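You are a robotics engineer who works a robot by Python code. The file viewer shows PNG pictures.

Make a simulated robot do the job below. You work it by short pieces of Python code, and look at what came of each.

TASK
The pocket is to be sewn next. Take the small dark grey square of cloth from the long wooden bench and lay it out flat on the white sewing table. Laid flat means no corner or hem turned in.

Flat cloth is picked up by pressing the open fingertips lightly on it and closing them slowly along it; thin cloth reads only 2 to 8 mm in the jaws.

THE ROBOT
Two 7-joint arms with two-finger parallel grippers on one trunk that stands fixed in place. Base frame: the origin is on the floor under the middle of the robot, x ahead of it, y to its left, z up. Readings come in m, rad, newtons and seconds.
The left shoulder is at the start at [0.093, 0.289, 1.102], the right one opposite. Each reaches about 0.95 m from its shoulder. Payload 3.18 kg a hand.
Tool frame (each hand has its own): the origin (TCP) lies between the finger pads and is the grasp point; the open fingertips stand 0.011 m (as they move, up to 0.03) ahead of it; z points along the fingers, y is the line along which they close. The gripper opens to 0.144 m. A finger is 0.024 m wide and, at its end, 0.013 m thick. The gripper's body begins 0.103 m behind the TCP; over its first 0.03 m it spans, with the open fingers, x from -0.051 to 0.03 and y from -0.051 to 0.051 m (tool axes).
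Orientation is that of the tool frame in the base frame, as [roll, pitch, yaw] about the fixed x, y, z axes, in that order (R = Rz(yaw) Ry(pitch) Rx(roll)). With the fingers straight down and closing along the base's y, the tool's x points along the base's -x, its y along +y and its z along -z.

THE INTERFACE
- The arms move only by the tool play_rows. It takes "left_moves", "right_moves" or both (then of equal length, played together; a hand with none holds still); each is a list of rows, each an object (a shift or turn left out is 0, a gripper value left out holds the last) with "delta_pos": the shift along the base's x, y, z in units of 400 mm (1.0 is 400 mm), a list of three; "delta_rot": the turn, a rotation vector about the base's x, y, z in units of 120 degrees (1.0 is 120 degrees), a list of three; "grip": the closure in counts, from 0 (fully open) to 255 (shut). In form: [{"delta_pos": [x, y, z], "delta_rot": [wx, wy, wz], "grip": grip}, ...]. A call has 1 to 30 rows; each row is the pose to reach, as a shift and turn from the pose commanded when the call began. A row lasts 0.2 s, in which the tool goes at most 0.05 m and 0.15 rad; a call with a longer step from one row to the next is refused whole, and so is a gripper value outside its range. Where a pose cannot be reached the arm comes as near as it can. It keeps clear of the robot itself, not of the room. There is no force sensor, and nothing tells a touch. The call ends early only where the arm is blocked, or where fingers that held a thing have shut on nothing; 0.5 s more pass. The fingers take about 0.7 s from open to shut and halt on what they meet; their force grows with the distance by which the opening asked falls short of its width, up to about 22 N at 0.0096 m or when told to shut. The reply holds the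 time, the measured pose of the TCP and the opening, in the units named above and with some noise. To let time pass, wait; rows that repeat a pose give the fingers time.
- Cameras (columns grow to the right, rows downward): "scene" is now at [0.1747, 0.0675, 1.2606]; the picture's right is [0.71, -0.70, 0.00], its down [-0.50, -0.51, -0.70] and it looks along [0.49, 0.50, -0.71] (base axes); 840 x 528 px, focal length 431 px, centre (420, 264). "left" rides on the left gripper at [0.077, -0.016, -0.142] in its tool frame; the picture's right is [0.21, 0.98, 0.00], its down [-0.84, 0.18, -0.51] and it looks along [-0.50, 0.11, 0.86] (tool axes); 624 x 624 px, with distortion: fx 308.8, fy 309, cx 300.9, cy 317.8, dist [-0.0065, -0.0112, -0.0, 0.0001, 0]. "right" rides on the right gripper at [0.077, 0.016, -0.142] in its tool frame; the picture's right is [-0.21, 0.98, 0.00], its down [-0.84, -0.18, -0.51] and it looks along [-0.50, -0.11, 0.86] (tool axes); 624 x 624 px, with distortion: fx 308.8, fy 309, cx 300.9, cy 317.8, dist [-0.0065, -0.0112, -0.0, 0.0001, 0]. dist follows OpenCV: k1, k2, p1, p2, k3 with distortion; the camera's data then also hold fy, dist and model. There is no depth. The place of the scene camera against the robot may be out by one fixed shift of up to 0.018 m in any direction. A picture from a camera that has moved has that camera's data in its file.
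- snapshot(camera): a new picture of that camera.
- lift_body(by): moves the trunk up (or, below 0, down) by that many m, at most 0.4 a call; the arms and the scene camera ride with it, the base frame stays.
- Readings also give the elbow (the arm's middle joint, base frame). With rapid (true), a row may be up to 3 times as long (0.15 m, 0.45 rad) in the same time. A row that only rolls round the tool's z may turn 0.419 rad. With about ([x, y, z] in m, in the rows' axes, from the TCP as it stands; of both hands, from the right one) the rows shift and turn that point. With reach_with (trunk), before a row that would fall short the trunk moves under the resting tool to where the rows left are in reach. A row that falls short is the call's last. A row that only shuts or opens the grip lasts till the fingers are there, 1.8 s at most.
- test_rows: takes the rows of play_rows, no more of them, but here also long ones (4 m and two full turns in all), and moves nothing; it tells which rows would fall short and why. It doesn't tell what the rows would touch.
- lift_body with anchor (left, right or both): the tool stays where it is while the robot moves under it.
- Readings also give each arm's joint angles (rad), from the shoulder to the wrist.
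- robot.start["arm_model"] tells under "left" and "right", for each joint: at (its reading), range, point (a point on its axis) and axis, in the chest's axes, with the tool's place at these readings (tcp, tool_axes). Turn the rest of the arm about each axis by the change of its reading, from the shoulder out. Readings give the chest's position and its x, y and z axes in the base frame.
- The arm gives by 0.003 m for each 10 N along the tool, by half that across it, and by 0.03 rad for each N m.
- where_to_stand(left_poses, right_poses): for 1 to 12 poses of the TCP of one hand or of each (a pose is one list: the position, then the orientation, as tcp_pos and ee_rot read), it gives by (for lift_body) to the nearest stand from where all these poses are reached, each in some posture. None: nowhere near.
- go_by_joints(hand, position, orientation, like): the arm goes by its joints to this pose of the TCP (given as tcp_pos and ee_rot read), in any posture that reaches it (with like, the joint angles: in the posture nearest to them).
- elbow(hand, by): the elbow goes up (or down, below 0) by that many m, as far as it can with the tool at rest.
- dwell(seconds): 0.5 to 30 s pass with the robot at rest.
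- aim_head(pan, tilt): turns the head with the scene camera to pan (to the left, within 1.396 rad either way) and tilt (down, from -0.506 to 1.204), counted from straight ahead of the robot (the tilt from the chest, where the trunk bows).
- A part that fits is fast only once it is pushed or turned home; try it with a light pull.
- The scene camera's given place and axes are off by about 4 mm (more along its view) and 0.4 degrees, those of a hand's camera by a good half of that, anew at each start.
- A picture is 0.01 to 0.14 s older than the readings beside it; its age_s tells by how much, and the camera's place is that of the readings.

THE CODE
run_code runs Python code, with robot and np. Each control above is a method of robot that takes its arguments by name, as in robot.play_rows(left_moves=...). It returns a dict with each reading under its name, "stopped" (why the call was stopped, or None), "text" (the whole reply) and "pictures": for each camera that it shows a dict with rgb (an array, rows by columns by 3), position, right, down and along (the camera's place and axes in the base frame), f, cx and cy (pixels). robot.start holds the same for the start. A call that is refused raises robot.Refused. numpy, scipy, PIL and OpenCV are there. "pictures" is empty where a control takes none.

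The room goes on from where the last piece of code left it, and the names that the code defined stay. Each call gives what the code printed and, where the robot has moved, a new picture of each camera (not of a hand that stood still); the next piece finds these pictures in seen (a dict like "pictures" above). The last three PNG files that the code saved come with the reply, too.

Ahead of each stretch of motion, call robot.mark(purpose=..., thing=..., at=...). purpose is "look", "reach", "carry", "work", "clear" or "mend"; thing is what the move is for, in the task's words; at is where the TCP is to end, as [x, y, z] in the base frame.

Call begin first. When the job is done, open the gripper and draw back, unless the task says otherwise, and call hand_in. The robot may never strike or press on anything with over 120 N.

Request:
begin()

```text
The code runs in /workdir/runs/start0.
time_s: 0.0
left_tcp_pos: [0.4263, 0.4867, 1.0856]
left_ee_rot: [-3.141, 0.002, -3.141]
left_finger_gap: 0.1439
left_joint angles: [0.326, 2.283, 0.052, 1.922, 2.861, -1.801, 0.862]
left_elbow: [0.0981, 0.5649, 1.3456]
right_tcp_pos: [0.4951, 0.0096, 1.0682]
right_ee_rot: [-3.14, -0.001, -3.141]
right_finger_gap: 0.1434
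right_joint angles: [2.327, 0.157, -1.632, 1.545, -1.681, 1.972, -2.405]
right_elbow: [0.4068, -0.3139, 1.2895]
trunk travel left (down, up): [-0.185, 0.184]
chest position: [0.0731, -0.0005, 1.1066]
chest axes: [[0.9779, -0.0002, -0.2089], [0.0002, 1.0, 0.0], [0.2089, 0.0, 0.9779]]
head pan, tilt: [0.796, 0.792]
at 0 s; pictures: scene, right, left
```

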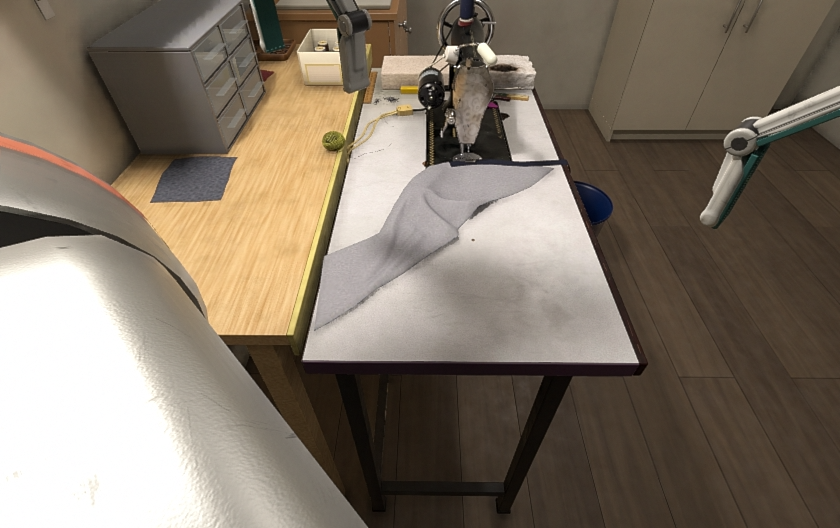

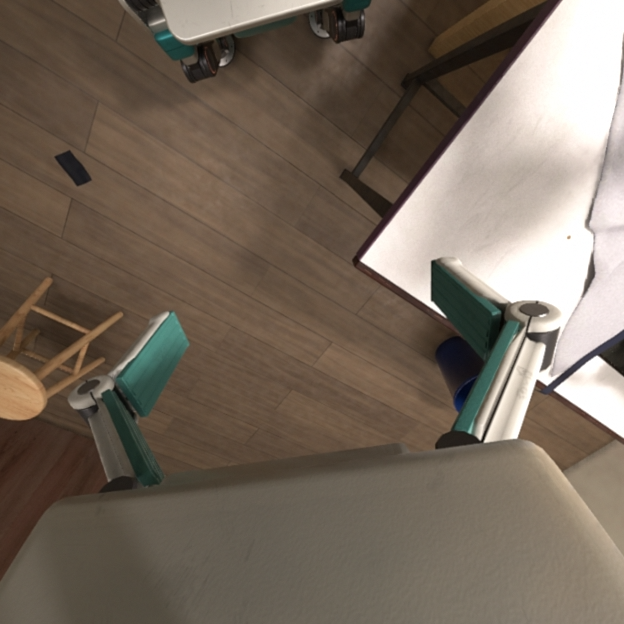

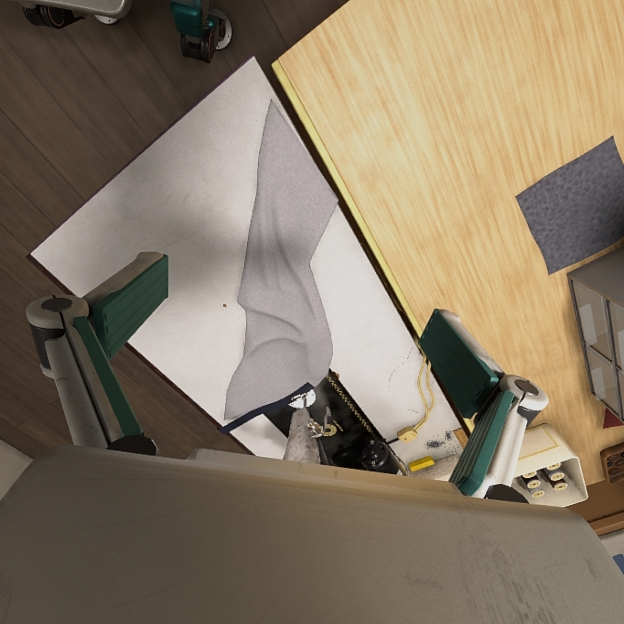

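```python
import json, cv2
from PIL import Image
s=robot.start
print(s.keys())
for k,v in s.items():
    if k not in('pictures','text'): print(k,v)
for c,p in s['pictures'].items():
    print(c,{k:v for k,v in p.items() if k!='rgb'})
Image.fromarray(s['pictures']['scene']['rgb']).resize((1680,1056),Image.LANCZOS).save('scene0.png')
Image.fromarray(s['pictures']['left']['rgb']).resize((1248,1248),Image.LANCZOS).save('left0.png')
```

```text
dict_keys(['stopped', 'text', 'time_s', 'left_tcp_pos', 'left_ee_rot', 'left_finger_gap', 'left_joint angles', 'left_elbow', 'right_tcp_pos', 'right_ee_rot', 'right_finger_gap', 'right_joint angles', 'right_elbow', 'trunk travel left (down, up)', 'chest position', 'chest axes', 'head pan, tilt', 'pictures', 'arm_model'])
stopped None
time_s 0.0
left_tcp_pos [0.4263, 0.4867, 1.0856]
left_ee_rot [-3.141, 0.002, -3.141]
left_finger_gap 0.1439
left_joint angles [0.326, 2.283, 0.052, 1.922, 2.861, -1.801, 0.862]
left_elbow [0.0981, 0.5649, 1.3456]
right_tcp_pos [0.4951, 0.0096, 1.0682]
right_ee_rot [-3.14, -0.001, -3.141]
right_finger_gap 0.1434
right_joint angles [2.327, 0.157, -1.632, 1.545, -1.681, 1.972, -2.405]
right_elbow [0.4068, -0.3139, 1.2895]
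trunk travel left (down, up) [-0.185, 0.184]
chest position [0.0731, -0.0005, 1.1066]
chest axes [[0.9779, -0.0002, -0.2089], [0.0002, 1.0, 0.0], [0.2089, 0.0, 0.9779]]
head pan, tilt [0.796, 0.792]
arm_model {'left': {'at': [0.32638, 2.28254, 0.05201, 1.92213, 2.8599, -1.80118, 0.86149], 'range': [[-1.15192, 2.96706], [-0.40143, 2.56563], [-2.56563, 2.56563], [0.03491, 2.51327], [-2.86234, 2.86234], [-2.86234, 2.86234], [-3.00197, 3.00197]], 'point': [[0.02, 0.2156, 0.0], [0.02, 0.2886, 0.0], [-0.0028, 0.3713, 0.0676], [-0.027, 0.5631, 0.2364], [0.0789, 0.5535, 0.2716], [0.2955, 0.4867, 0.2996], [0.3071, 0.4867, 0.2458]], 'axis': [[0.0, -1.0, 0.0], [0.9472, 0.0, 0.3205], [0.2094, -0.7572, -0.6187], [0.2917, 0.6523, -0.6996], [-0.9484, 0.2925, -0.1226], [-0.747, -0.5646, 0.3512], [-0.2097, -0.0003, 0.9778]], 'slides': [False, False, False, False, False, False, False], 'tcp': [0.3482, 0.4868, 0.0542], 'tool_axes': [[-0.9778, -0.0006, -0.2097], [-0.0006, 1.0, 0.0001], [0.2097, 0.0003, -0.9778]]}, 'right': {'at': [2.326, 0.15778, -1.63101, 1.54514, -1.68023, 1.97222, -2.40594], 'range': [[-1.15192, 2.96706], [-0.40143, 2.56563], [-2.56563, 2.56563], [0.03491, 2.51327], [-2.86234, 2.86234], [-2.86234, 2.86234], [-3.00197, 3.00197]], 'point': [[0.02, -0.2156, 0.0], [0.02, -0.2886, 0.0], [0.0985, -0.3057, 0.0739], [0.2866, -0.315, 0.2484], [0.3277, -0.2151, 0.2782], [0.3674, 0.0091, 0.2967], [0.3789, 0.0091, 0.243]], 'axis': [[0.0, -1.0, 0.0], [0.6855, 0.0, -0.7281], [0.719, -0.1572, 0.677], [-0.6773, 0.0595, 0.7333], [0.174, 0.9814, 0.081], [-0.4642, 0.6423, -0.6099], [0.208, 0.0003, -0.9781]], 'slides': [False, False, False, False, False, False, False], 'tcp': [0.4196, 0.0092, 0.0512], 'tool_axes': [[-0.9781, 0.0003, -0.208], [0.0002, 1.0, 0.0003], [0.208, 0.0003, -0.9781]]}}
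scene {'position': array([0.1747, 0.0675, 1.2606]), 'right': array([ 0.7141, -0.7   ,  0.    ]), 'down': array([-0.4985, -0.5085, -0.702 ]), 'along': array([ 0.4915,  0.5013, -0.7121]), 'f': 430.7, 'cx': 420.0, 'cy': 264.0, 'age_s': 0.098}
right {'position': array([0.4175, 0.0254, 1.2122]), 'right': array([2.090e-01, 9.779e-01, 5.000e-04]), 'down': array([ 0.8424, -0.1803,  0.5077]), 'along': array([ 0.4965, -0.1057, -0.8615]), 'f': 308.8, 'cx': 300.9, 'cy': 317.8, 'fy': 309.0, 'dist': array([-0.0065, -0.0112, -0.    ,  0.0001,  0.    ]), 'model': 'radial', 'age_s': 0.09}
left {'position': array([0.3478, 0.471 , 1.229 ]), 'right': array([-2.094e-01,  9.778e-01,  5.000e-04]), 'down': array([0.8421, 0.1801, 0.5084]), 'along': array([ 0.497 ,  0.1068, -0.8612]), 'f': 308.8, 'cx': 300.9, 'cy': 317.8, 'fy': 309.0, 'dist': array([-0.0065, -0.0112, -0.    ,  0.0001,  0.    ]), 'model': 'radial', 'age_s': 0.096}
at 0 s; pictures: scene0.png, left0.png
```

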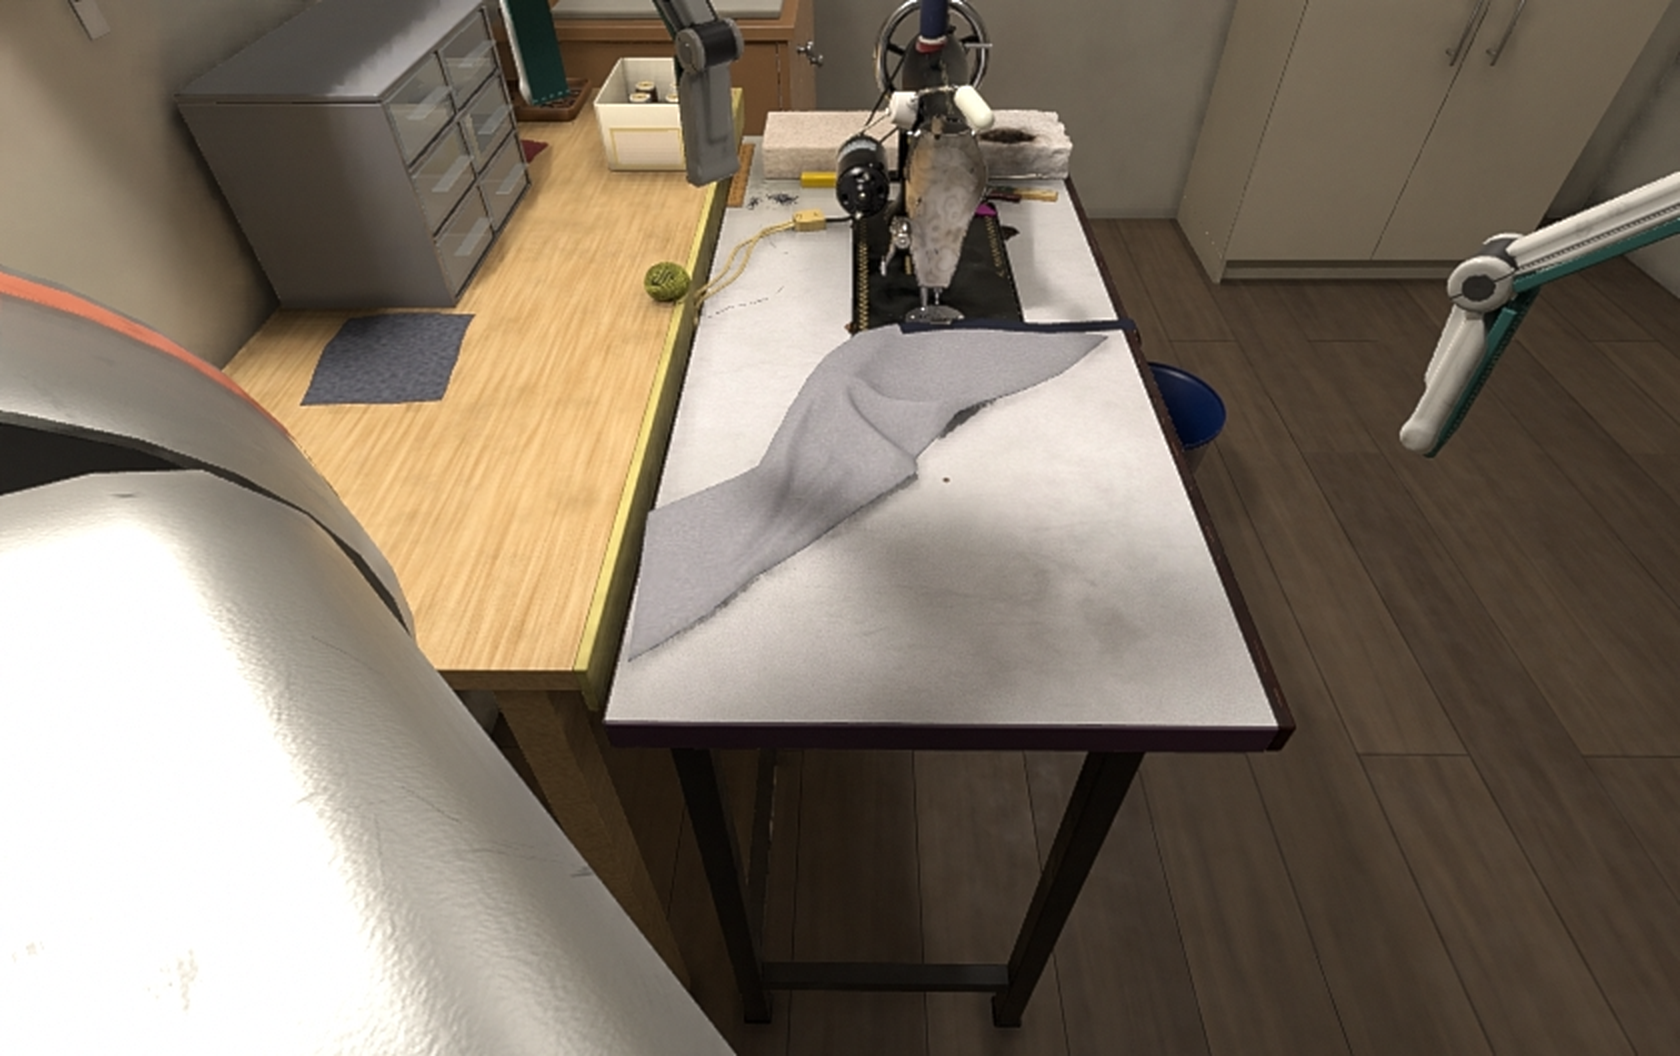

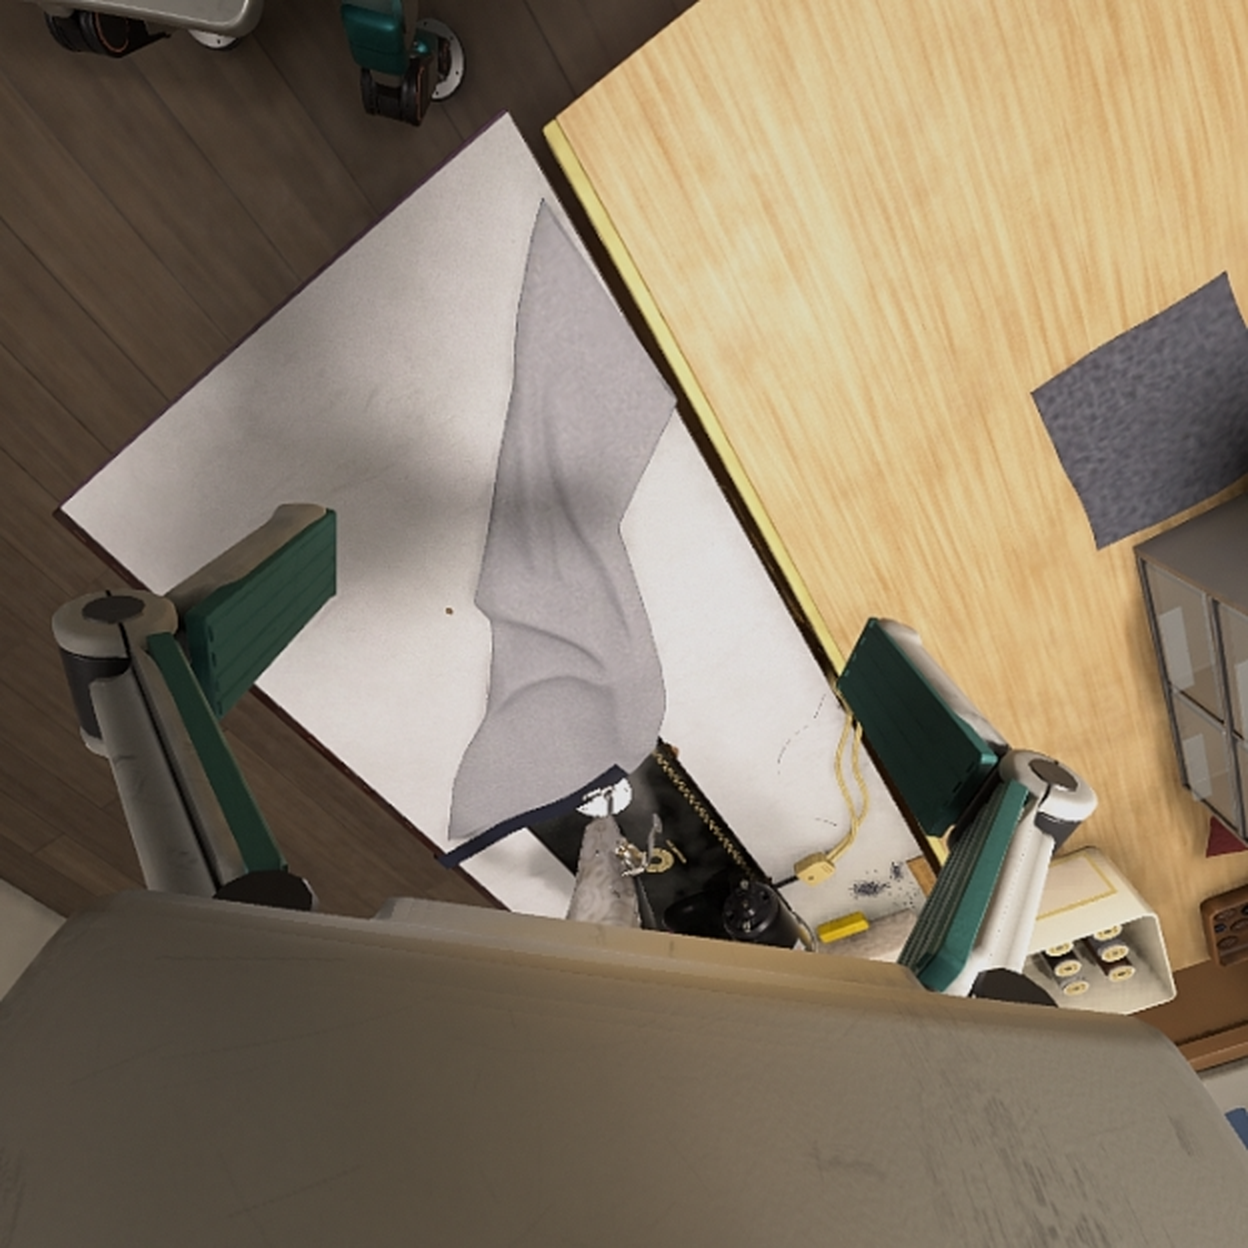

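```python
def ray(p,uv):
    u,v=uv
    if 'dist' in p:
        K=np.array([[p['f'],0,p['cx']],[0,p['fy'],p['cy']],[0,0,1.]])
        x,y=cv2.undistortPoints(np.array([[[u,v]]],float),K,np.array(p['dist'])).ravel()
    else:
        x,y=(u-p['cx'])/p['f'],(v-p['cy'])/p['f']
    d=p['right']*x+p['down']*y+p['along']
    return np.array(p['position']),d/np.linalg.norm(d)
def tri(obs):
    A=np.zeros((3,3));b=np.zeros(3);R=[ray(p,uv) for p,uv in obs]
    for o,d in R:
        M=np.eye(3)-np.outer(d,d);A+=M;b+=M@o
    X=np.linalg.solve(A,b)
    return X,[float(np.linalg.norm(np.cross(X-o,d))) for o,d in R]
def onz(p,uv,z):
    o,d=ray(p,uv);return o+d*(z-o[2])/d[2]
def proj(p,X):
    d=np.array(X)-p['position'];c=np.array([d@p['right'],d@p['down'],d@p['along']])
    x,y=c[:2]/c[2]
    if 'dist' in p:
        k=p['dist'];r2=x*x+y*y;g=1+k[0]*r2+k[1]*r2*r2
        return np.array([p['cx']+p['f']*x*g,p['cy']+p['fy']*y*g])
    return np.array([p['cx']+p['f']*x,p['cy']+p['f']*y])
np.set_printoptions(precision=4,suppress=True)
S0,L0,R0=[s['pictures'][k] for k in('scene','left','right')]
h=lambda a:(a[0]/2-.25,a[1]/2-.25)
pts={'cl_nr':((442,400),(1032,394)),'cl_fr':((475,314),(1098,549)),'cl_nl':((301,404),(1226,271)),
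'tab_nl':((606,720),(508,113)),'tab_nr':((1277,727),(63,508)),'bench':((574,670),(556,120)),'dot':((946,480),(449,611)),
'grey_tip':((629,660),(543,199)),'grey_2':((649,511),(676,402)),'grey_3':((1107,338),(450,838)),'cab_bot':((456,305),(1136,548)),'plug':((808,220),(815,868)),'yellow':((802,180),(866,921))}
for k,(a,b) in pts.items():
    print(k,*tri([(S0,h(a)),(L0,h(b))]))
print(tri([(S0,h((946,480))),(L0,h((449,611))),(R0,(569,237))]))
print(tri([(L0,h((449,611))),(R0,(569,237))]))
```

```text
cl_nr [0.3565 0.7697 0.7882] [0.0017750431713066876, 0.0017750431713067373]
cl_fr [0.4477 0.8821 0.7883] [0.002244773124073485, 0.0022447731240734007]
cl_nl [0.2621 0.8486 0.7919] [0.0028067399982125174, 0.0028067399982124844]
tab_nl [0.2802 0.3993 0.7638] [0.0012402662400162682, 0.001240266240016276]
tab_nr [0.594  0.0848 0.7614] [0.0020448110722224616, 0.002044811072222422]
bench [0.2813 0.4298 0.7887] [0.001114373249737176, 0.001114373249737137]
dot [0.6204 0.395  0.7647] [0.0014671008998061671, 0.0014671008998061856]
grey_tip [0.318  0.4267 0.7673] [0.001358762844364858, 0.0013587628443648566]
grey_2 [0.4155 0.5385 0.7684] [0.0010886210028386914, 0.001088621002838651]
grey_3 [0.9013 0.4197 0.7657] [0.0026492668576710903, 0.002649266857671038]
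cab_bot [0.4404 0.9083 0.7907] [0.0028134158872470737, 0.0028134158872469457]
plug [0.8568 0.8216 0.7707] [0.0011419026396222117, 0.0011419026396222202]
yellow [0.9423 0.9251 0.7631] [0.000543464329283729, 0.0005434643292835858]
(array([0.6251, 0.3947, 0.7584]), [0.003812804435153919, 0.0023160756220875437, 0.003116124779579799])
(array([0.6264, 0.3939, 0.7542]), [0.0012809193065425606, 0.001280919306542491])
at 0 s; pictures: none, as the robot has not moved
```

```python
def projN(p,X):
    d=X-p['position'];c=np.stack([d@p['right'],d@p['down'],d@p['along']],-1)
    x,y=c[...,0]/c[...,2],c[...,1]/c[...,2]
    if 'dist' in p:
        k=p['dist'];r2=x*x+y*y;g=1+k[0]*r2+k[1]*r2*r2
        u,v=p['cx']+p['f']*x*g,p['cy']+p['fy']*y*g
        bad=(r2>2.5)|(c[...,2]<=0)
    else:
        u,v=p['cx']+p['f']*x,p['cy']+p['f']*y; bad=c[...,2]<=0
    u=np.where(bad,-10,u);return u.astype('f4'),v.astype('f4')
def topmap(p,z,x0,x1,y0,y1,res=0.001,grid=0.1):
    xs=np.arange(x1,x0,-res);ys=np.arange(y1,y0,-res)
    X,Y=np.meshgrid(xs,ys,indexing='ij')
    u,v=projN(p,np.stack([X,Y,np.full_like(X,z)],-1))
    im=cv2.remap(np.ascontiguousarray(p['rgb']),u,v,cv2.INTER_CUBIC)
    if grid:
      for gx in np.arange(np.ceil(x0/grid)*grid,x1,grid):
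        r=int(round((x1-gx)/res));cv2.line(im,(0,r),(im.shape[1],r),(0,200,255),1);cv2.putText(im,'x%.2f'%gx,(2,r-2),0,.4,(255,0,0),1)
      for gy in np.arange(np.ceil(y0/grid)*grid,y1,grid):
        c=int(round((y1-gy)/res));cv2.line(im,(c,0),(c,im.shape[0]),(0,200,255),1);cv2.putText(im,'y%.2f'%gy,(c+2,12),0,.4,(255,0,0),1)
    return im
Image.fromarray(topmap(S0,0.788,0.05,0.95,0.0,1.2)).save('m1.png')
Image.fromarray(topmap(L0,0.762,0.05,0.95,0.0,1.2)).save('m2.png')
for k,uv in {'fr':(475,314),'nr':(442,400),'nl':(301,404),'fl':(352,316),'cabL':(278,307),'cabR':(456,305),'cabfar':(531,186),'wall1':(222,372),'yarn':(666,290)}.items(): print(k,onz(S0,h(uv),0.788))
print('cab top',tri([(S0,h((382,98))),(L0,h((1248,596)))]))
for z in np.arange(0.9,1.1,0.02): print(z,onz(S0,h((382,98)),z),onz(S0,h((177,96)),z))
```

```text
fr [0.4497 0.8811 0.788 ]
nr [0.3579 0.7686 0.788 ]
nl [0.2647 0.8517 0.788 ]
fl [0.3584 0.9652 0.788 ]
cabL [0.3111 1.0358 0.788 ]
cabR [0.4441 0.9108 0.788 ]
cabfar [0.6475 1.1099 0.788 ]
wall1 [0.2308 0.9538 0.788 ]
yarn [0.6173 0.7831 0.788 ]
cab top (array([0.3833, 0.6961, 1.0565]), [0.007625190965942815, 0.007625190965943073])
0.9 [0.5346 1.1935 0.9   ] [0.367  1.3668 0.9   ]
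0.92 [0.5146 1.131  0.92  ] [0.3563 1.2947 0.92  ]
0.9400000000000001 [0.4947 1.0686 0.94  ] [0.3456 1.2227 0.94  ]
0.9600000000000001 [0.4747 1.0061 0.96  ] [0.335  1.1506 0.96  ]
0.9800000000000001 [0.4547 0.9437 0.98  ] [0.3243 1.0785 0.98  ]
1.0 [0.4348 0.8812 1.    ] [0.3136 1.0065 1.    ]
1.02 [0.4148 0.8188 1.02  ] [0.303  0.9344 1.02  ]
1.04 [0.3949 0.7563 1.04  ] [0.2923 0.8623 1.04  ]
1.06 [0.3749 0.6939 1.06  ] [0.2817 0.7903 1.06  ]
1.08 [0.3549 0.6314 1.08  ] [0.271  0.7182 1.08  ]
1.1 [0.335 0.569 1.1  ] [0.2603 0.6462 1.1   ]
at 0 s; pictures: m1.png, m2.png
```

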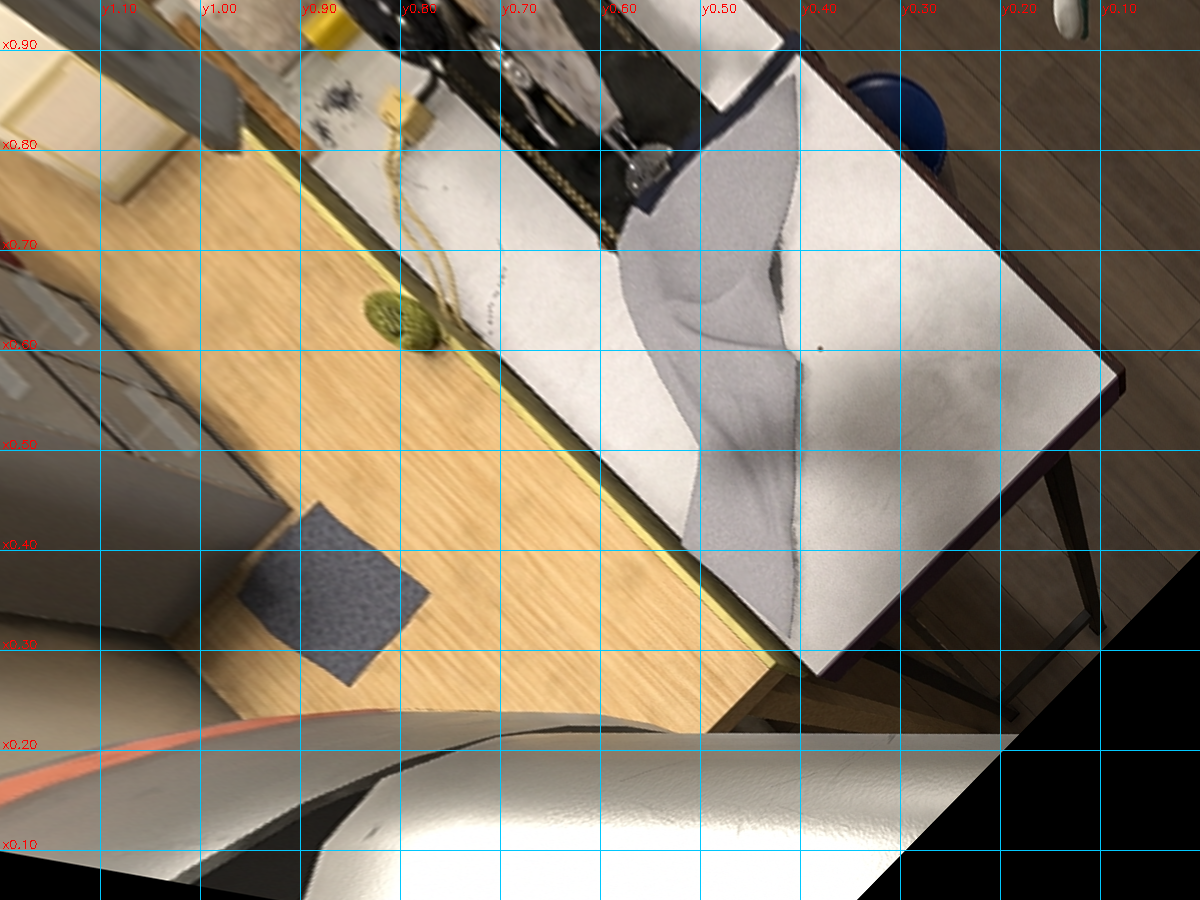

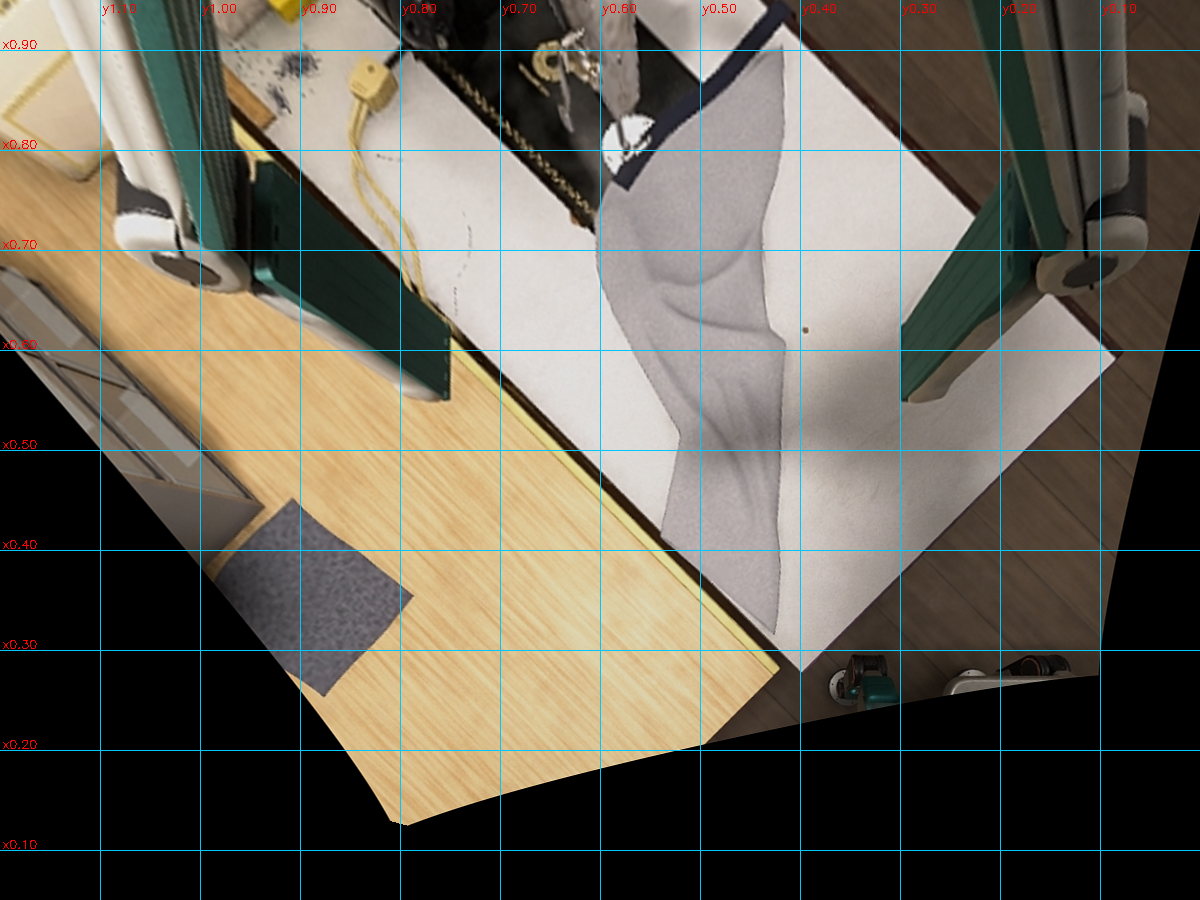

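```python
robot.mark(purpose="look",thing="the space over the long wooden bench",at=s['left_tcp_pos'])
r=robot.aim_head(pan=1.15,tilt=0.42)
print(r['text'])
```

```text
time_s: 1.2
left_tcp_pos: [0.4263, 0.4868, 1.0856]
left_ee_rot: [-3.141, 0.0, -3.141]
left_finger_gap: 0.1439
left_joint angles: [0.326, 2.283, 0.052, 1.922, 2.861, -1.801, 0.862]
left_elbow: [0.0981, 0.5649, 1.3456]
right_tcp_pos: [0.4951, 0.0096, 1.0682]
right_ee_rot: [-3.14, -0.003, -3.141]
right_finger_gap: 0.1434
right_joint angles: [2.327, 0.157, -1.632, 1.545, -1.681, 1.972, -2.405]
right_elbow: [0.4068, -0.3139, 1.2895]
trunk travel left (down, up): [-0.185, 0.184]
chest position: [0.0732, -0.0005, 1.1066]
chest axes: [[0.9779, 0.0, -0.2089], [0.0, 1.0, 0.0], [0.2089, 0.0, 0.9779]]
head pan, tilt: [1.15, 0.421]
at 1 s; pictures: scene
```

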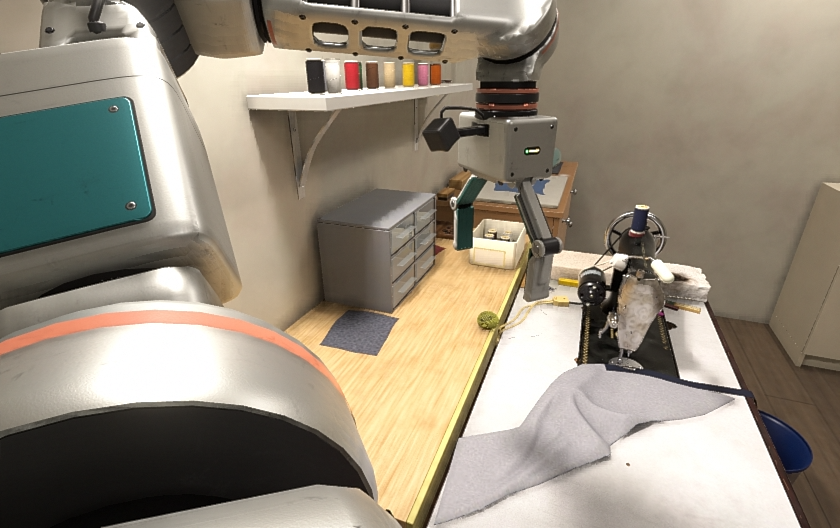

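```python
S1=seen['scene']
print({k:v for k,v in S1.items() if k!='rgb'})
Image.fromarray(S1['rgb'][0:400,150:600]).resize((1350,1200),Image.LANCZOS).save('s1.png')
th=np.radians(45.0);A=np.array([np.cos(th),np.sin(th),0]);B=np.array([-np.sin(th),np.cos(th),0])
ab=lambda X:np.array([np.dot(X,A),np.dot(X,B),X[2]])
def onb(p,uv,b):
    o,d=ray(p,uv);return o+d*(b-o@B)/(d@B)
for k,uv in {'wall1':(285,330),'wall2':(324,301),'cabR':(393,313),'nr':(377,355),'fr':(398,318),'nl':(320,344),'fl':(349,309)}.items():print(k,ab(onz(S1,uv,0.788)))
for b in (0.51,0.53,0.55):
  print(b)
  for k,uv in {'shelf top wall':(247,95),'shelf bot wall':(249,109),'bracket bot':(300,198),'bracket top':(292,111)}.items():print(k,ab(onb(S1,uv,b)))
  a0=ab(onb(S1,(247,95),b))[0]
  for uv in [(324,96),(325,111),(315,60)]:
    o,d=ray(S1,uv);print(uv,ab(o+d*(a0-o@A)/(d@A)))
o,d=ray(S1,(387,230));print('cab top',ab(o+d*(0.957-o@A)/(d@A)))
```

```text
{'position': array([0.1534, 0.1004, 1.2991]), 'right': array([ 0.9132, -0.4076,  0.    ]), 'down': array([-0.1662, -0.3725, -0.913 ]), 'along': array([ 0.3721,  0.8338, -0.4079]), 'f': 430.7, 'cx': 420.0, 'cy': 264.0, 'age_s': 0.08}
wall1 [0.816  0.5194 0.788 ]
wall2 [0.9575 0.5112 0.788 ]
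cabR [0.9654 0.3305 0.788 ]
nr [0.806  0.2934 0.788 ]
fr [0.9492 0.3107 0.788 ]
nl [0.7981 0.4194 0.788 ]
fl [0.9451 0.4349 0.788 ]
0.51
shelf top wall [0.7989 0.51   1.2633]
shelf bot wall [0.7986 0.51   1.2412]
bracket bot [0.9089 0.51   1.0582]
bracket top [0.9155 0.51   1.2293]
(324, 96) [0.7989 0.3601 1.2643]
(325, 111) [0.7989 0.3606 1.2422]
(315, 60) [0.7989 0.3706 1.3152]
0.53
shelf top wall [0.8215 0.53   1.262 ]
shelf bot wall [0.8212 0.53   1.2391]
bracket bot [0.9356 0.53   1.0494]
bracket top [0.9424 0.53   1.2268]
(324, 96) [0.8215 0.3746 1.263 ]
(325, 111) [0.8215 0.3751 1.2401]
(315, 60) [0.8215 0.3855 1.3158]
0.55
shelf top wall [0.8441 0.55   1.2607]
shelf bot wall [0.8438 0.55   1.2369]
bracket bot [0.9622 0.55   1.0406]
bracket top [0.9693 0.55   1.2242]
(324, 96) [0.8441 0.3892 1.2618]
(325, 111) [0.8441 0.3897 1.238 ]
(315, 60) [0.8441 0.4004 1.3163]
cab top [0.957  0.3348 0.9938]
at 1 s; pictures: s1.png
```

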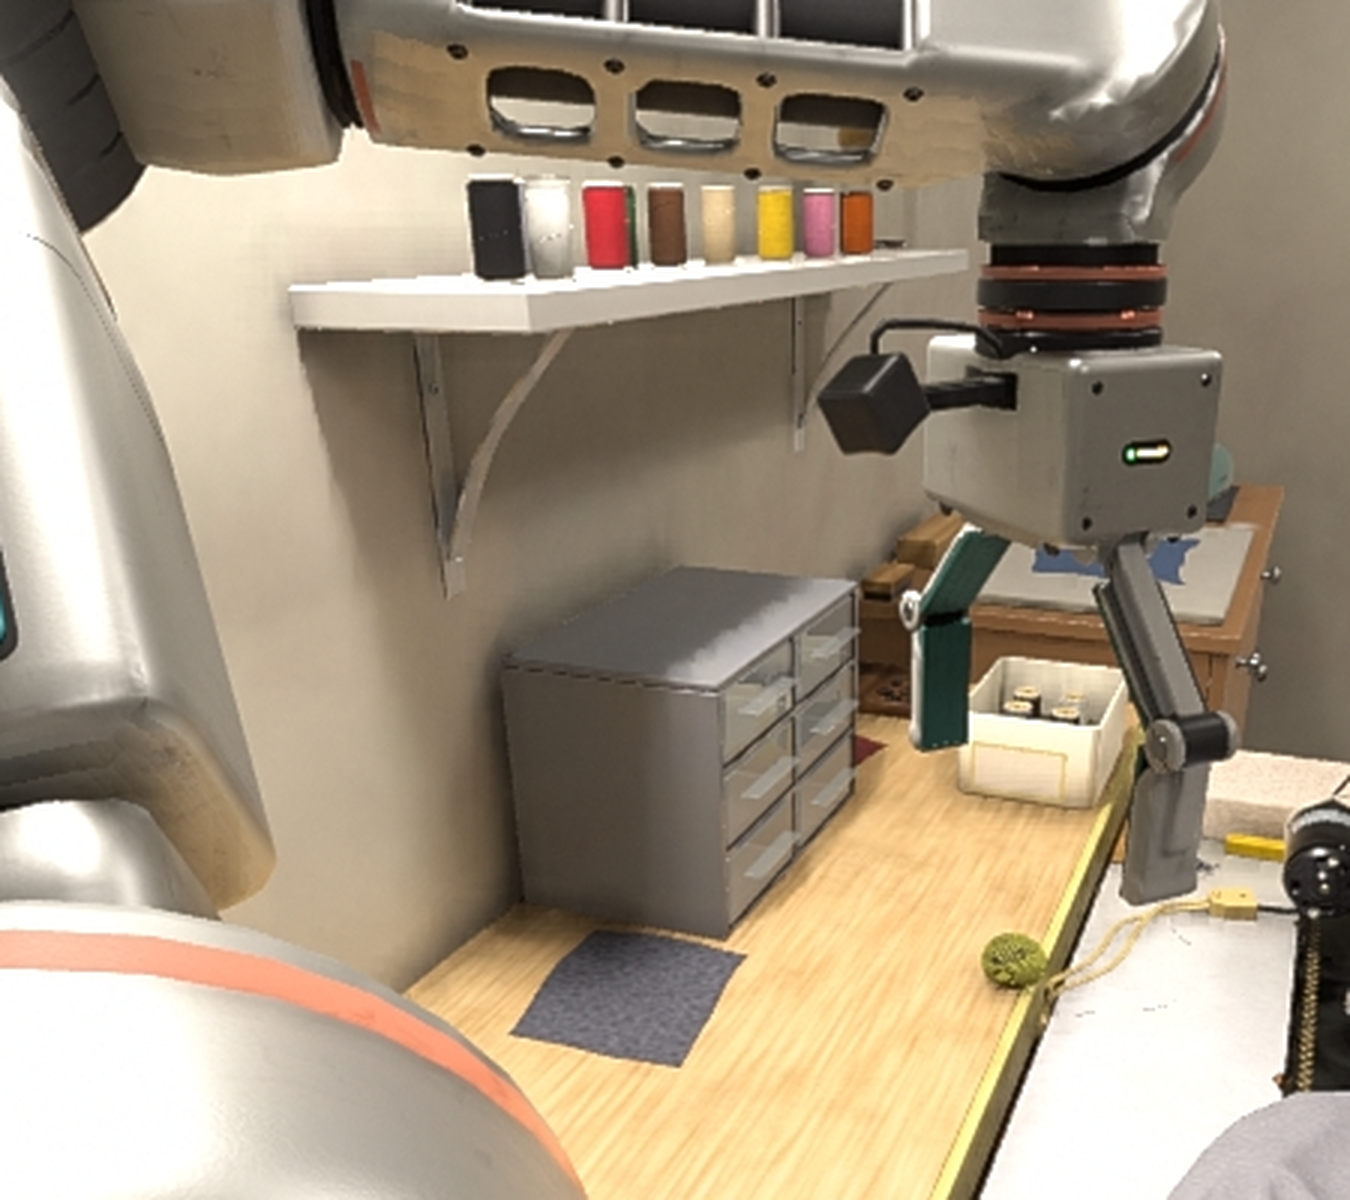

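```python
from scipy.spatial.transform import Rotation as Rot
def W(a,b,z): return A*a+B*b+np.array([0,0,z])
def Rdown(ydeg):  # tool y along this heading, fingers down
    t=np.radians(ydeg);y=np.array([np.cos(t),np.sin(t),0]);z=np.array([0,0,-1.]);return Rot.from_matrix(np.stack([np.cross(y,z),y,z],1))
cmd={'p':np.array([0.4263,0.4867,1.0856]),'R':Rot.from_euler('xyz',[-3.141,0.001,-3.141]),'g':0}
def mkrows(poses):
    rows=[]
    for p,R,g in poses:
        row={'delta_pos':((np.array(p)-cmd['p'])/0.4).tolist(),'delta_rot':((R*cmd['R'].inv()).as_rotvec()/np.radians(120)).tolist()}
        if g is not None: row['grip']=int(round(g))
        rows.append(row)
    return rows
def show(r):
    print('stopped',r['stopped'],'t',r['time_s'],'tcp',r['left_tcp_pos'],'cmd',cmd['p'],'rot',r['left_ee_rot'],'gap',r['left_finger_gap'])
    print(' q',r['left_joint angles'],'elbow ab',ab(np.array(r['left_elbow'])),'chest',r['chest position'])
def play(poses):
    r=robot.play_rows(left_moves=mkrows(poses))
    cmd['p']=np.array(poses[-1][0]);cmd['R']=poses[-1][1]
    for _,_,g in poses:
        if g is not None: cmd['g']=g
    show(r)
    if r['stopped']: print(r['text'])
    return r
def bez(P,t):
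    P=[np.array(p,float) for p in P]
    while len(P)>1:P=[P[i]*(1-t)+P[i+1]*t for i in range(len(P)-1)]
    return P[0]
def curve(ctrl,R1,n,g1=None,p0=None,R0=None,ease=True):
    p0=cmd['p'] if p0 is None else p0;R0=cmd['R'] if R0 is None else R0
    ts=np.linspace(0,1,300);P=np.array([bez([p0]+list(ctrl),t) for t in ts]);L=np.r_[0,np.cumsum(np.linalg.norm(np.diff(P,axis=0),axis=1))]
    rv=(R1*R0.inv()).as_rotvec();out=[]
    for i in range(1,n+1):
        u=i/n;e=(1-np.cos(np.pi*u))/2 if ease else u
        p=np.array([np.interp(e*L[-1],L,P[:,k]) for k in range(3)])
        out.append((p,Rot.from_rotvec(rv*e)*R0,None if g1 is None else cmd['g']+(g1-cmd['g'])*u))
    return out
p1=curve([W(0.70,0.08,0.93),W(0.79,0.24,0.895)],Rdown(49),12,g1=172)
p2=curve([W(0.83,0.36,0.87),W(0.835,0.36,0.815)],Rdown(49),8,p0=p1[-1][0],R0=p1[-1][1])
print(robot.test_rows(left_moves=mkrows(p1+p2))['text'])
```

```text
every row is in reach
at 1 s; pictures: scene
```

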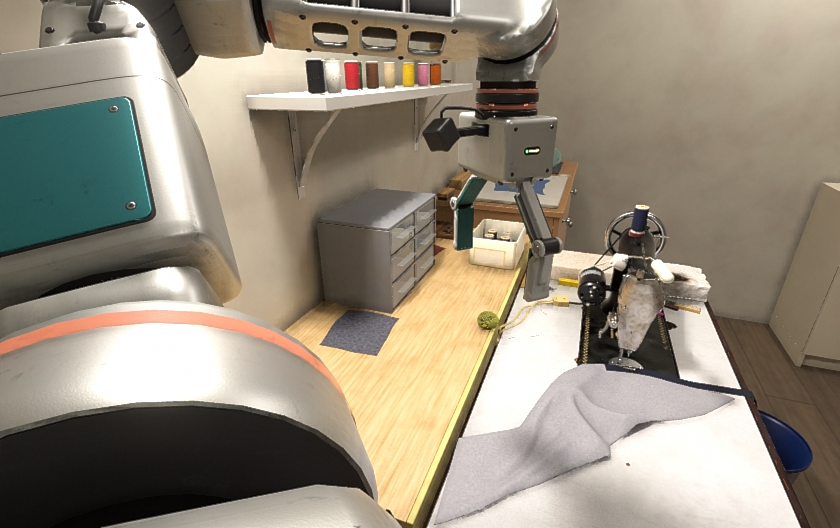

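```python
robot.mark(purpose="reach",thing="small dark grey square of cloth",at=W(0.835,0.36,0.815).tolist())
r=play(p1)
```

```text
stopped None t 4.2 tcp [0.3872, 0.7288, 0.8964] cmd [0.3889 0.7283 0.895 ] rot [3.14, 0.001, 2.426] gap 0.0465
 q [0.829, 1.861, -0.766, 1.604, 2.335, -1.73, -0.354] elbow ab [0.4978 0.4115 1.1837] chest [0.0733, 0.0009, 1.1068]
at 4 s; pictures: scene, left
```

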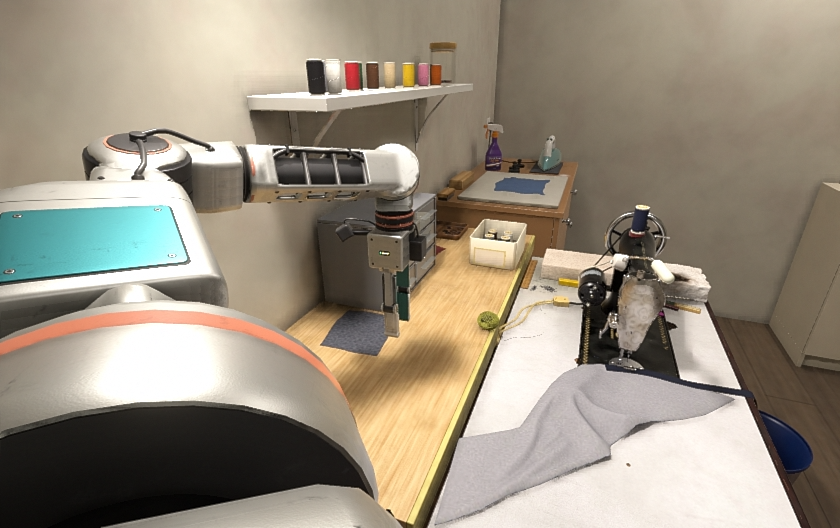

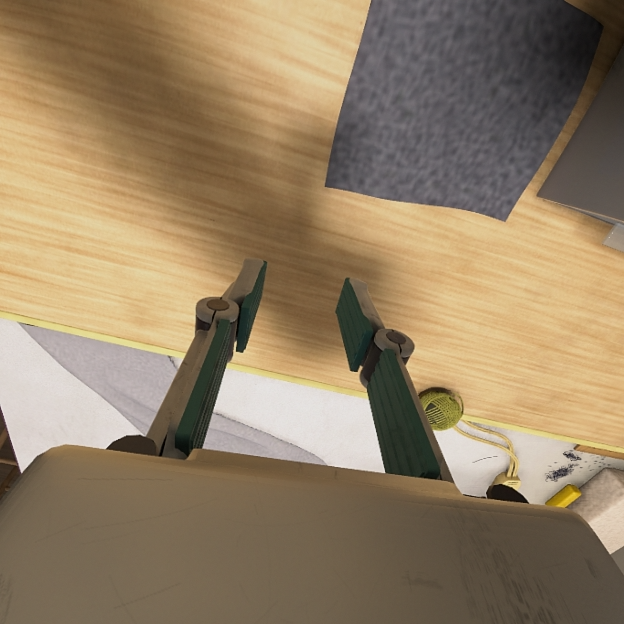

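```python
L1=seen['left'];S2=seen['scene'];r1=r
print({k:v for k,v in L1.items() if k!='rgb'})
def crop(p,uv,w=20,k=8):
    u,v=int(uv[0]),int(uv[1]);im=np.pad(p['rgb'],((w,w),(w,w),(0,0)))[v:v+2*w,u:u+2*w]
    im=cv2.resize(im,None,fx=k,fy=k,interpolation=cv2.INTER_CUBIC)
    c=(int((uv[0]-u+w+.5)*k),int((uv[1]-v+w+.5)*k));cv2.drawMarker(im,c,(255,0,0),0,12,1);return im
o={'nr':[(L0,h((1032,394))),(L1,(324.5,186.5))],'fr':[(L0,h((1098,549))),(L1,(505.5,221))],'cab':[(L0,h((1136,548))),(L1,(537,195))]}
for k,v in o.items():
    X,e=tri(v);print(k,X,ab(X),e)
print('fl',ab(onz(L1,(602,25),0.788)))
ims=[crop(*x) for v in o.values() for x in v]+[crop(L1,(266,261)),crop(L1,(347,277))]
Image.fromarray(np.vstack([np.hstack(ims[:4]),np.hstack(ims[4:])])).save('c.png')
# fingertip in tool frame
def tiploc(p,rr,uv,y):
    R=Rot.from_euler('xyz',rr['left_ee_rot']);o_,d=ray(p,uv);o_=R.inv().apply(o_-rr['left_tcp_pos']);d=R.inv().apply(d)
    return o_+d*(y-o_[1])/d[1], o_+d*(0.012-o_[0])/d[0]
print(tiploc(L1,r1,(266,261),-.0232),tiploc(L1,r1,(347,277),.0232))
print(tiploc(L0,s,(167,255),-.072),tiploc(L0,s,(436,309),.072))
# arm model
M=s['arm_model']['left']
def fk(q,rr):
    Rm=np.eye(3);t=np.zeros(3);P=[]
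    for i in range(7):
        pt=np.array(M['point'][i]);ax=np.array(M['axis'][i]);P.append(Rm@pt+t)
        Ri=Rot.from_rotvec(ax/np.linalg.norm(ax)*(q[i]-M['at'][i])).as_matrix()
        t=Rm@(pt-Ri@pt)+t;Rm=Rm@Ri
    C=np.array(rr['chest axes']).T;c=np.array(rr['chest position'])
    return np.array([C@p+c for p in P]),C@(Rm@np.array(M['tcp'])+t)+c,C@Rm@np.array(M['tool_axes']).T
P,t,Rm=fk(r['left_joint angles'],r);print(t,np.array([ab(p) for p in P]))
from scipy.optimize import least_squares
def ik(p,R,q0,rr,ez=None):
    def f(q):
        P,t,Rm=fk(q,rr);e=np.r_[(t-p)*10,(Rot.from_matrix(Rm)*R.inv()).as_rotvec()*3,(q-q0)*0.01]
        return e if ez is None else np.r_[e,(P[3][2]-ez)*3]
    q=least_squares(f,q0).x;return q,fk(q,rr)[0]
for tgt in [W(.81,.3,.87),W(.835,.36,.85),W(.835,.36,.815),W(.78,.33,.86),W(.72,.25,.90)]:
  for ez in (None,1.08,1.15,1.2):
    q,P=ik(tgt,Rdown(49),np.array(r['left_joint angles']),r,ez);print(ab(tgt),ez,q,ab(P[3]))
```

```text
{'position': array([0.3178, 0.769 , 1.0375]), 'right': array([0.4852, 0.8744, 0.0001]), 'down': array([ 0.7526, -0.4177,  0.5092]), 'along': array([ 0.4453, -0.247 , -0.8606]), 'f': 308.8, 'cx': 300.9, 'cy': 317.8, 'fy': 309.0, 'dist': array([-0.0065, -0.0112, -0.    ,  0.0001,  0.    ]), 'model': 'radial', 'age_s': 0.084}
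nr [0.3549 0.7685 0.7915] [0.7943 0.2925 0.7915] [3.298828344337516e-05, 3.298828344327135e-05]
fr [0.4457 0.8817 0.7907] [0.9386 0.3083 0.7907] [0.0005392815490030565, 0.0005392815490031141]
cab [0.4368 0.9059 0.7942] [0.9494 0.3317 0.7942] [0.0007044734993892135, 0.0007044734993891666]
fl [0.9319 0.434  0.788 ]
(array([ 0.0018, -0.0232,  0.0592]), array([ 0.012 , -0.0221,  0.0326])) (array([0.0189, 0.0232, 0.0151]), array([0.012 , 0.0276, 0.033 ]))
(array([ 0.0125, -0.072 ,  0.0098]), array([ 0.012 , -0.0724,  0.0108])) (array([0.0154, 0.072 , 0.0013]), array([0.012 , 0.0767, 0.0092]))
[0.3876 0.7304 0.8964] [[0.2188 0.0874 1.1026]
 [0.2704 0.139  1.1026]
 [0.3316 0.2259 1.1281]
 [0.5001 0.4113 1.1836]
 [0.6054 0.3739 1.1769]
 [0.7902 0.2429 1.1474]
 [0.7903 0.2428 1.0923]]
[0.81 0.3  0.87] None [ 0.8628  1.8623 -0.9048  1.4611  2.3231 -1.6439 -0.5643] [0.4978 0.4146 1.1788]
[0.81 0.3  0.87] 1.08 [ 2.1428  1.7782 -1.7882  1.461   2.1996 -2.101  -0.3127] [0.4985 0.4235 1.0804]
[0.81 0.3  0.87] 1.15 [ 1.152   1.8119 -1.0755  1.4611  2.2734 -1.7714 -0.4885] [0.4966 0.4219 1.1501]
[0.81 0.3  0.87] 1.2 [ 0.6908  1.9079 -0.8245  1.4612  2.369  -1.5505 -0.6252] [0.4996 0.4063 1.2   ]
[0.835 0.36  0.85 ] None [ 0.864   1.8155 -0.9699  1.2398  2.3413 -1.6219 -0.773 ] [0.5072 0.4104 1.1635]
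[0.835 0.36  0.85 ] 1.08 [ 2.1566  1.7613 -1.8429  1.2397  2.1407 -2.0124 -0.5624] [0.5034 0.4195 1.0804]
[0.835 0.36  0.85 ] 1.15 [ 1.0286  1.7919 -1.0638  1.2397  2.301  -1.6831 -0.735 ] [0.5056 0.4145 1.15  ]
[0.835 0.36  0.85 ] 1.2 [ 0.5064  1.8974 -0.8178  1.2399  2.4756 -1.4567 -0.8921] [0.514  0.3932 1.1999]
[0.835 0.36  0.815] None [ 0.8348  1.7903 -1.0254  1.2335  2.3197 -1.5139 -0.8226] [0.5129 0.4071 1.1553]
[0.835 0.36  0.815] 1.08 [ 2.1036  1.7592 -1.9091  1.2334  2.1101 -1.8573 -0.6406] [0.5031 0.4197 1.0804]
[0.835 0.36  0.815] 1.15 [ 0.908   1.7813 -1.07    1.2335  2.3014 -1.5377 -0.8074] [0.5118 0.409  1.15  ]
[0.835 0.36  0.815] 1.2 [ 0.3383  1.8963 -0.7974  1.2337  2.518  -1.3087 -0.9811] [0.5259 0.3813 1.1999]
[0.78 0.33 0.86] None [ 0.9375  1.9644 -1.0775  1.5497  2.3256 -1.5238 -0.6521] [0.4696 0.4301 1.1977]
[0.78 0.33 0.86] 1.08 [ 2.0084  1.886  -1.6885  1.5495  2.189  -2.0541 -0.3601] [0.465  0.4473 1.0802]
[0.78 0.33 0.86] 1.15 [ 1.3335  1.9053 -1.2813  1.5496  2.2483 -1.7319 -0.5281] [0.4649 0.4445 1.1501]
[0.78 0.33 0.86] 1.2 [ 0.92    1.9681 -1.0698  1.5497  2.3304 -1.5138 -0.6586] [0.4699 0.4291 1.2   ]
[0.72 0.25 0.9 ] None [ 0.9343  2.0551 -0.9467  1.8735  2.338  -1.5757 -0.3497] [0.4472 0.4344 1.2248]
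[0.72 0.25 0.9 ] 1.08 [ 2.0203  1.9069 -1.5991  1.8733  2.3527 -2.235   0.049 ] [0.4585 0.4513 1.0802]
[0.72 0.25 0.9 ] 1.15 [ 1.4213  1.9435 -1.2052  1.8734  2.3109 -1.8975 -0.1534] [0.4506 0.4532 1.1501]
[0.72 0.25 0.9 ] 1.2 [ 1.0787  2.0117 -1.0129  1.8735  2.3215 -1.6806 -0.2834] [0.4477 0.4432 1.2   ]
at 4 s; pictures: c.png
```

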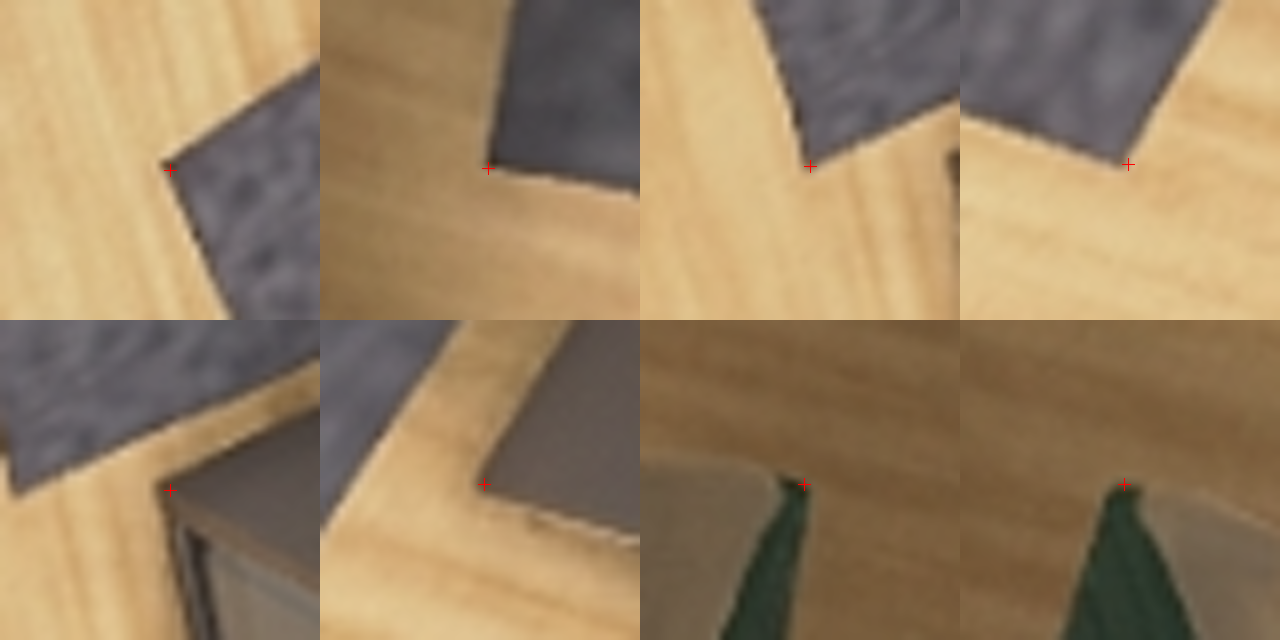

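```python
r=play(curve([W(0.822,0.35,0.878),W(0.828,0.359,0.845)],Rdown(49),6))
L2=seen if False else None
```

```text
stopped None t 6.0 tcp [0.3302, 0.8387, 0.8444] cmd [0.3316 0.8393 0.845 ] rot [3.14, 0.001, 2.426] gap 0.0465
 q [0.92, 1.833, -1.031, 1.278, 2.335, -1.602, -0.77] elbow ab [0.4996 0.4142 1.1642] chest [0.0742, 0.0003, 1.1057]
at 6 s; pictures: scene, left
```

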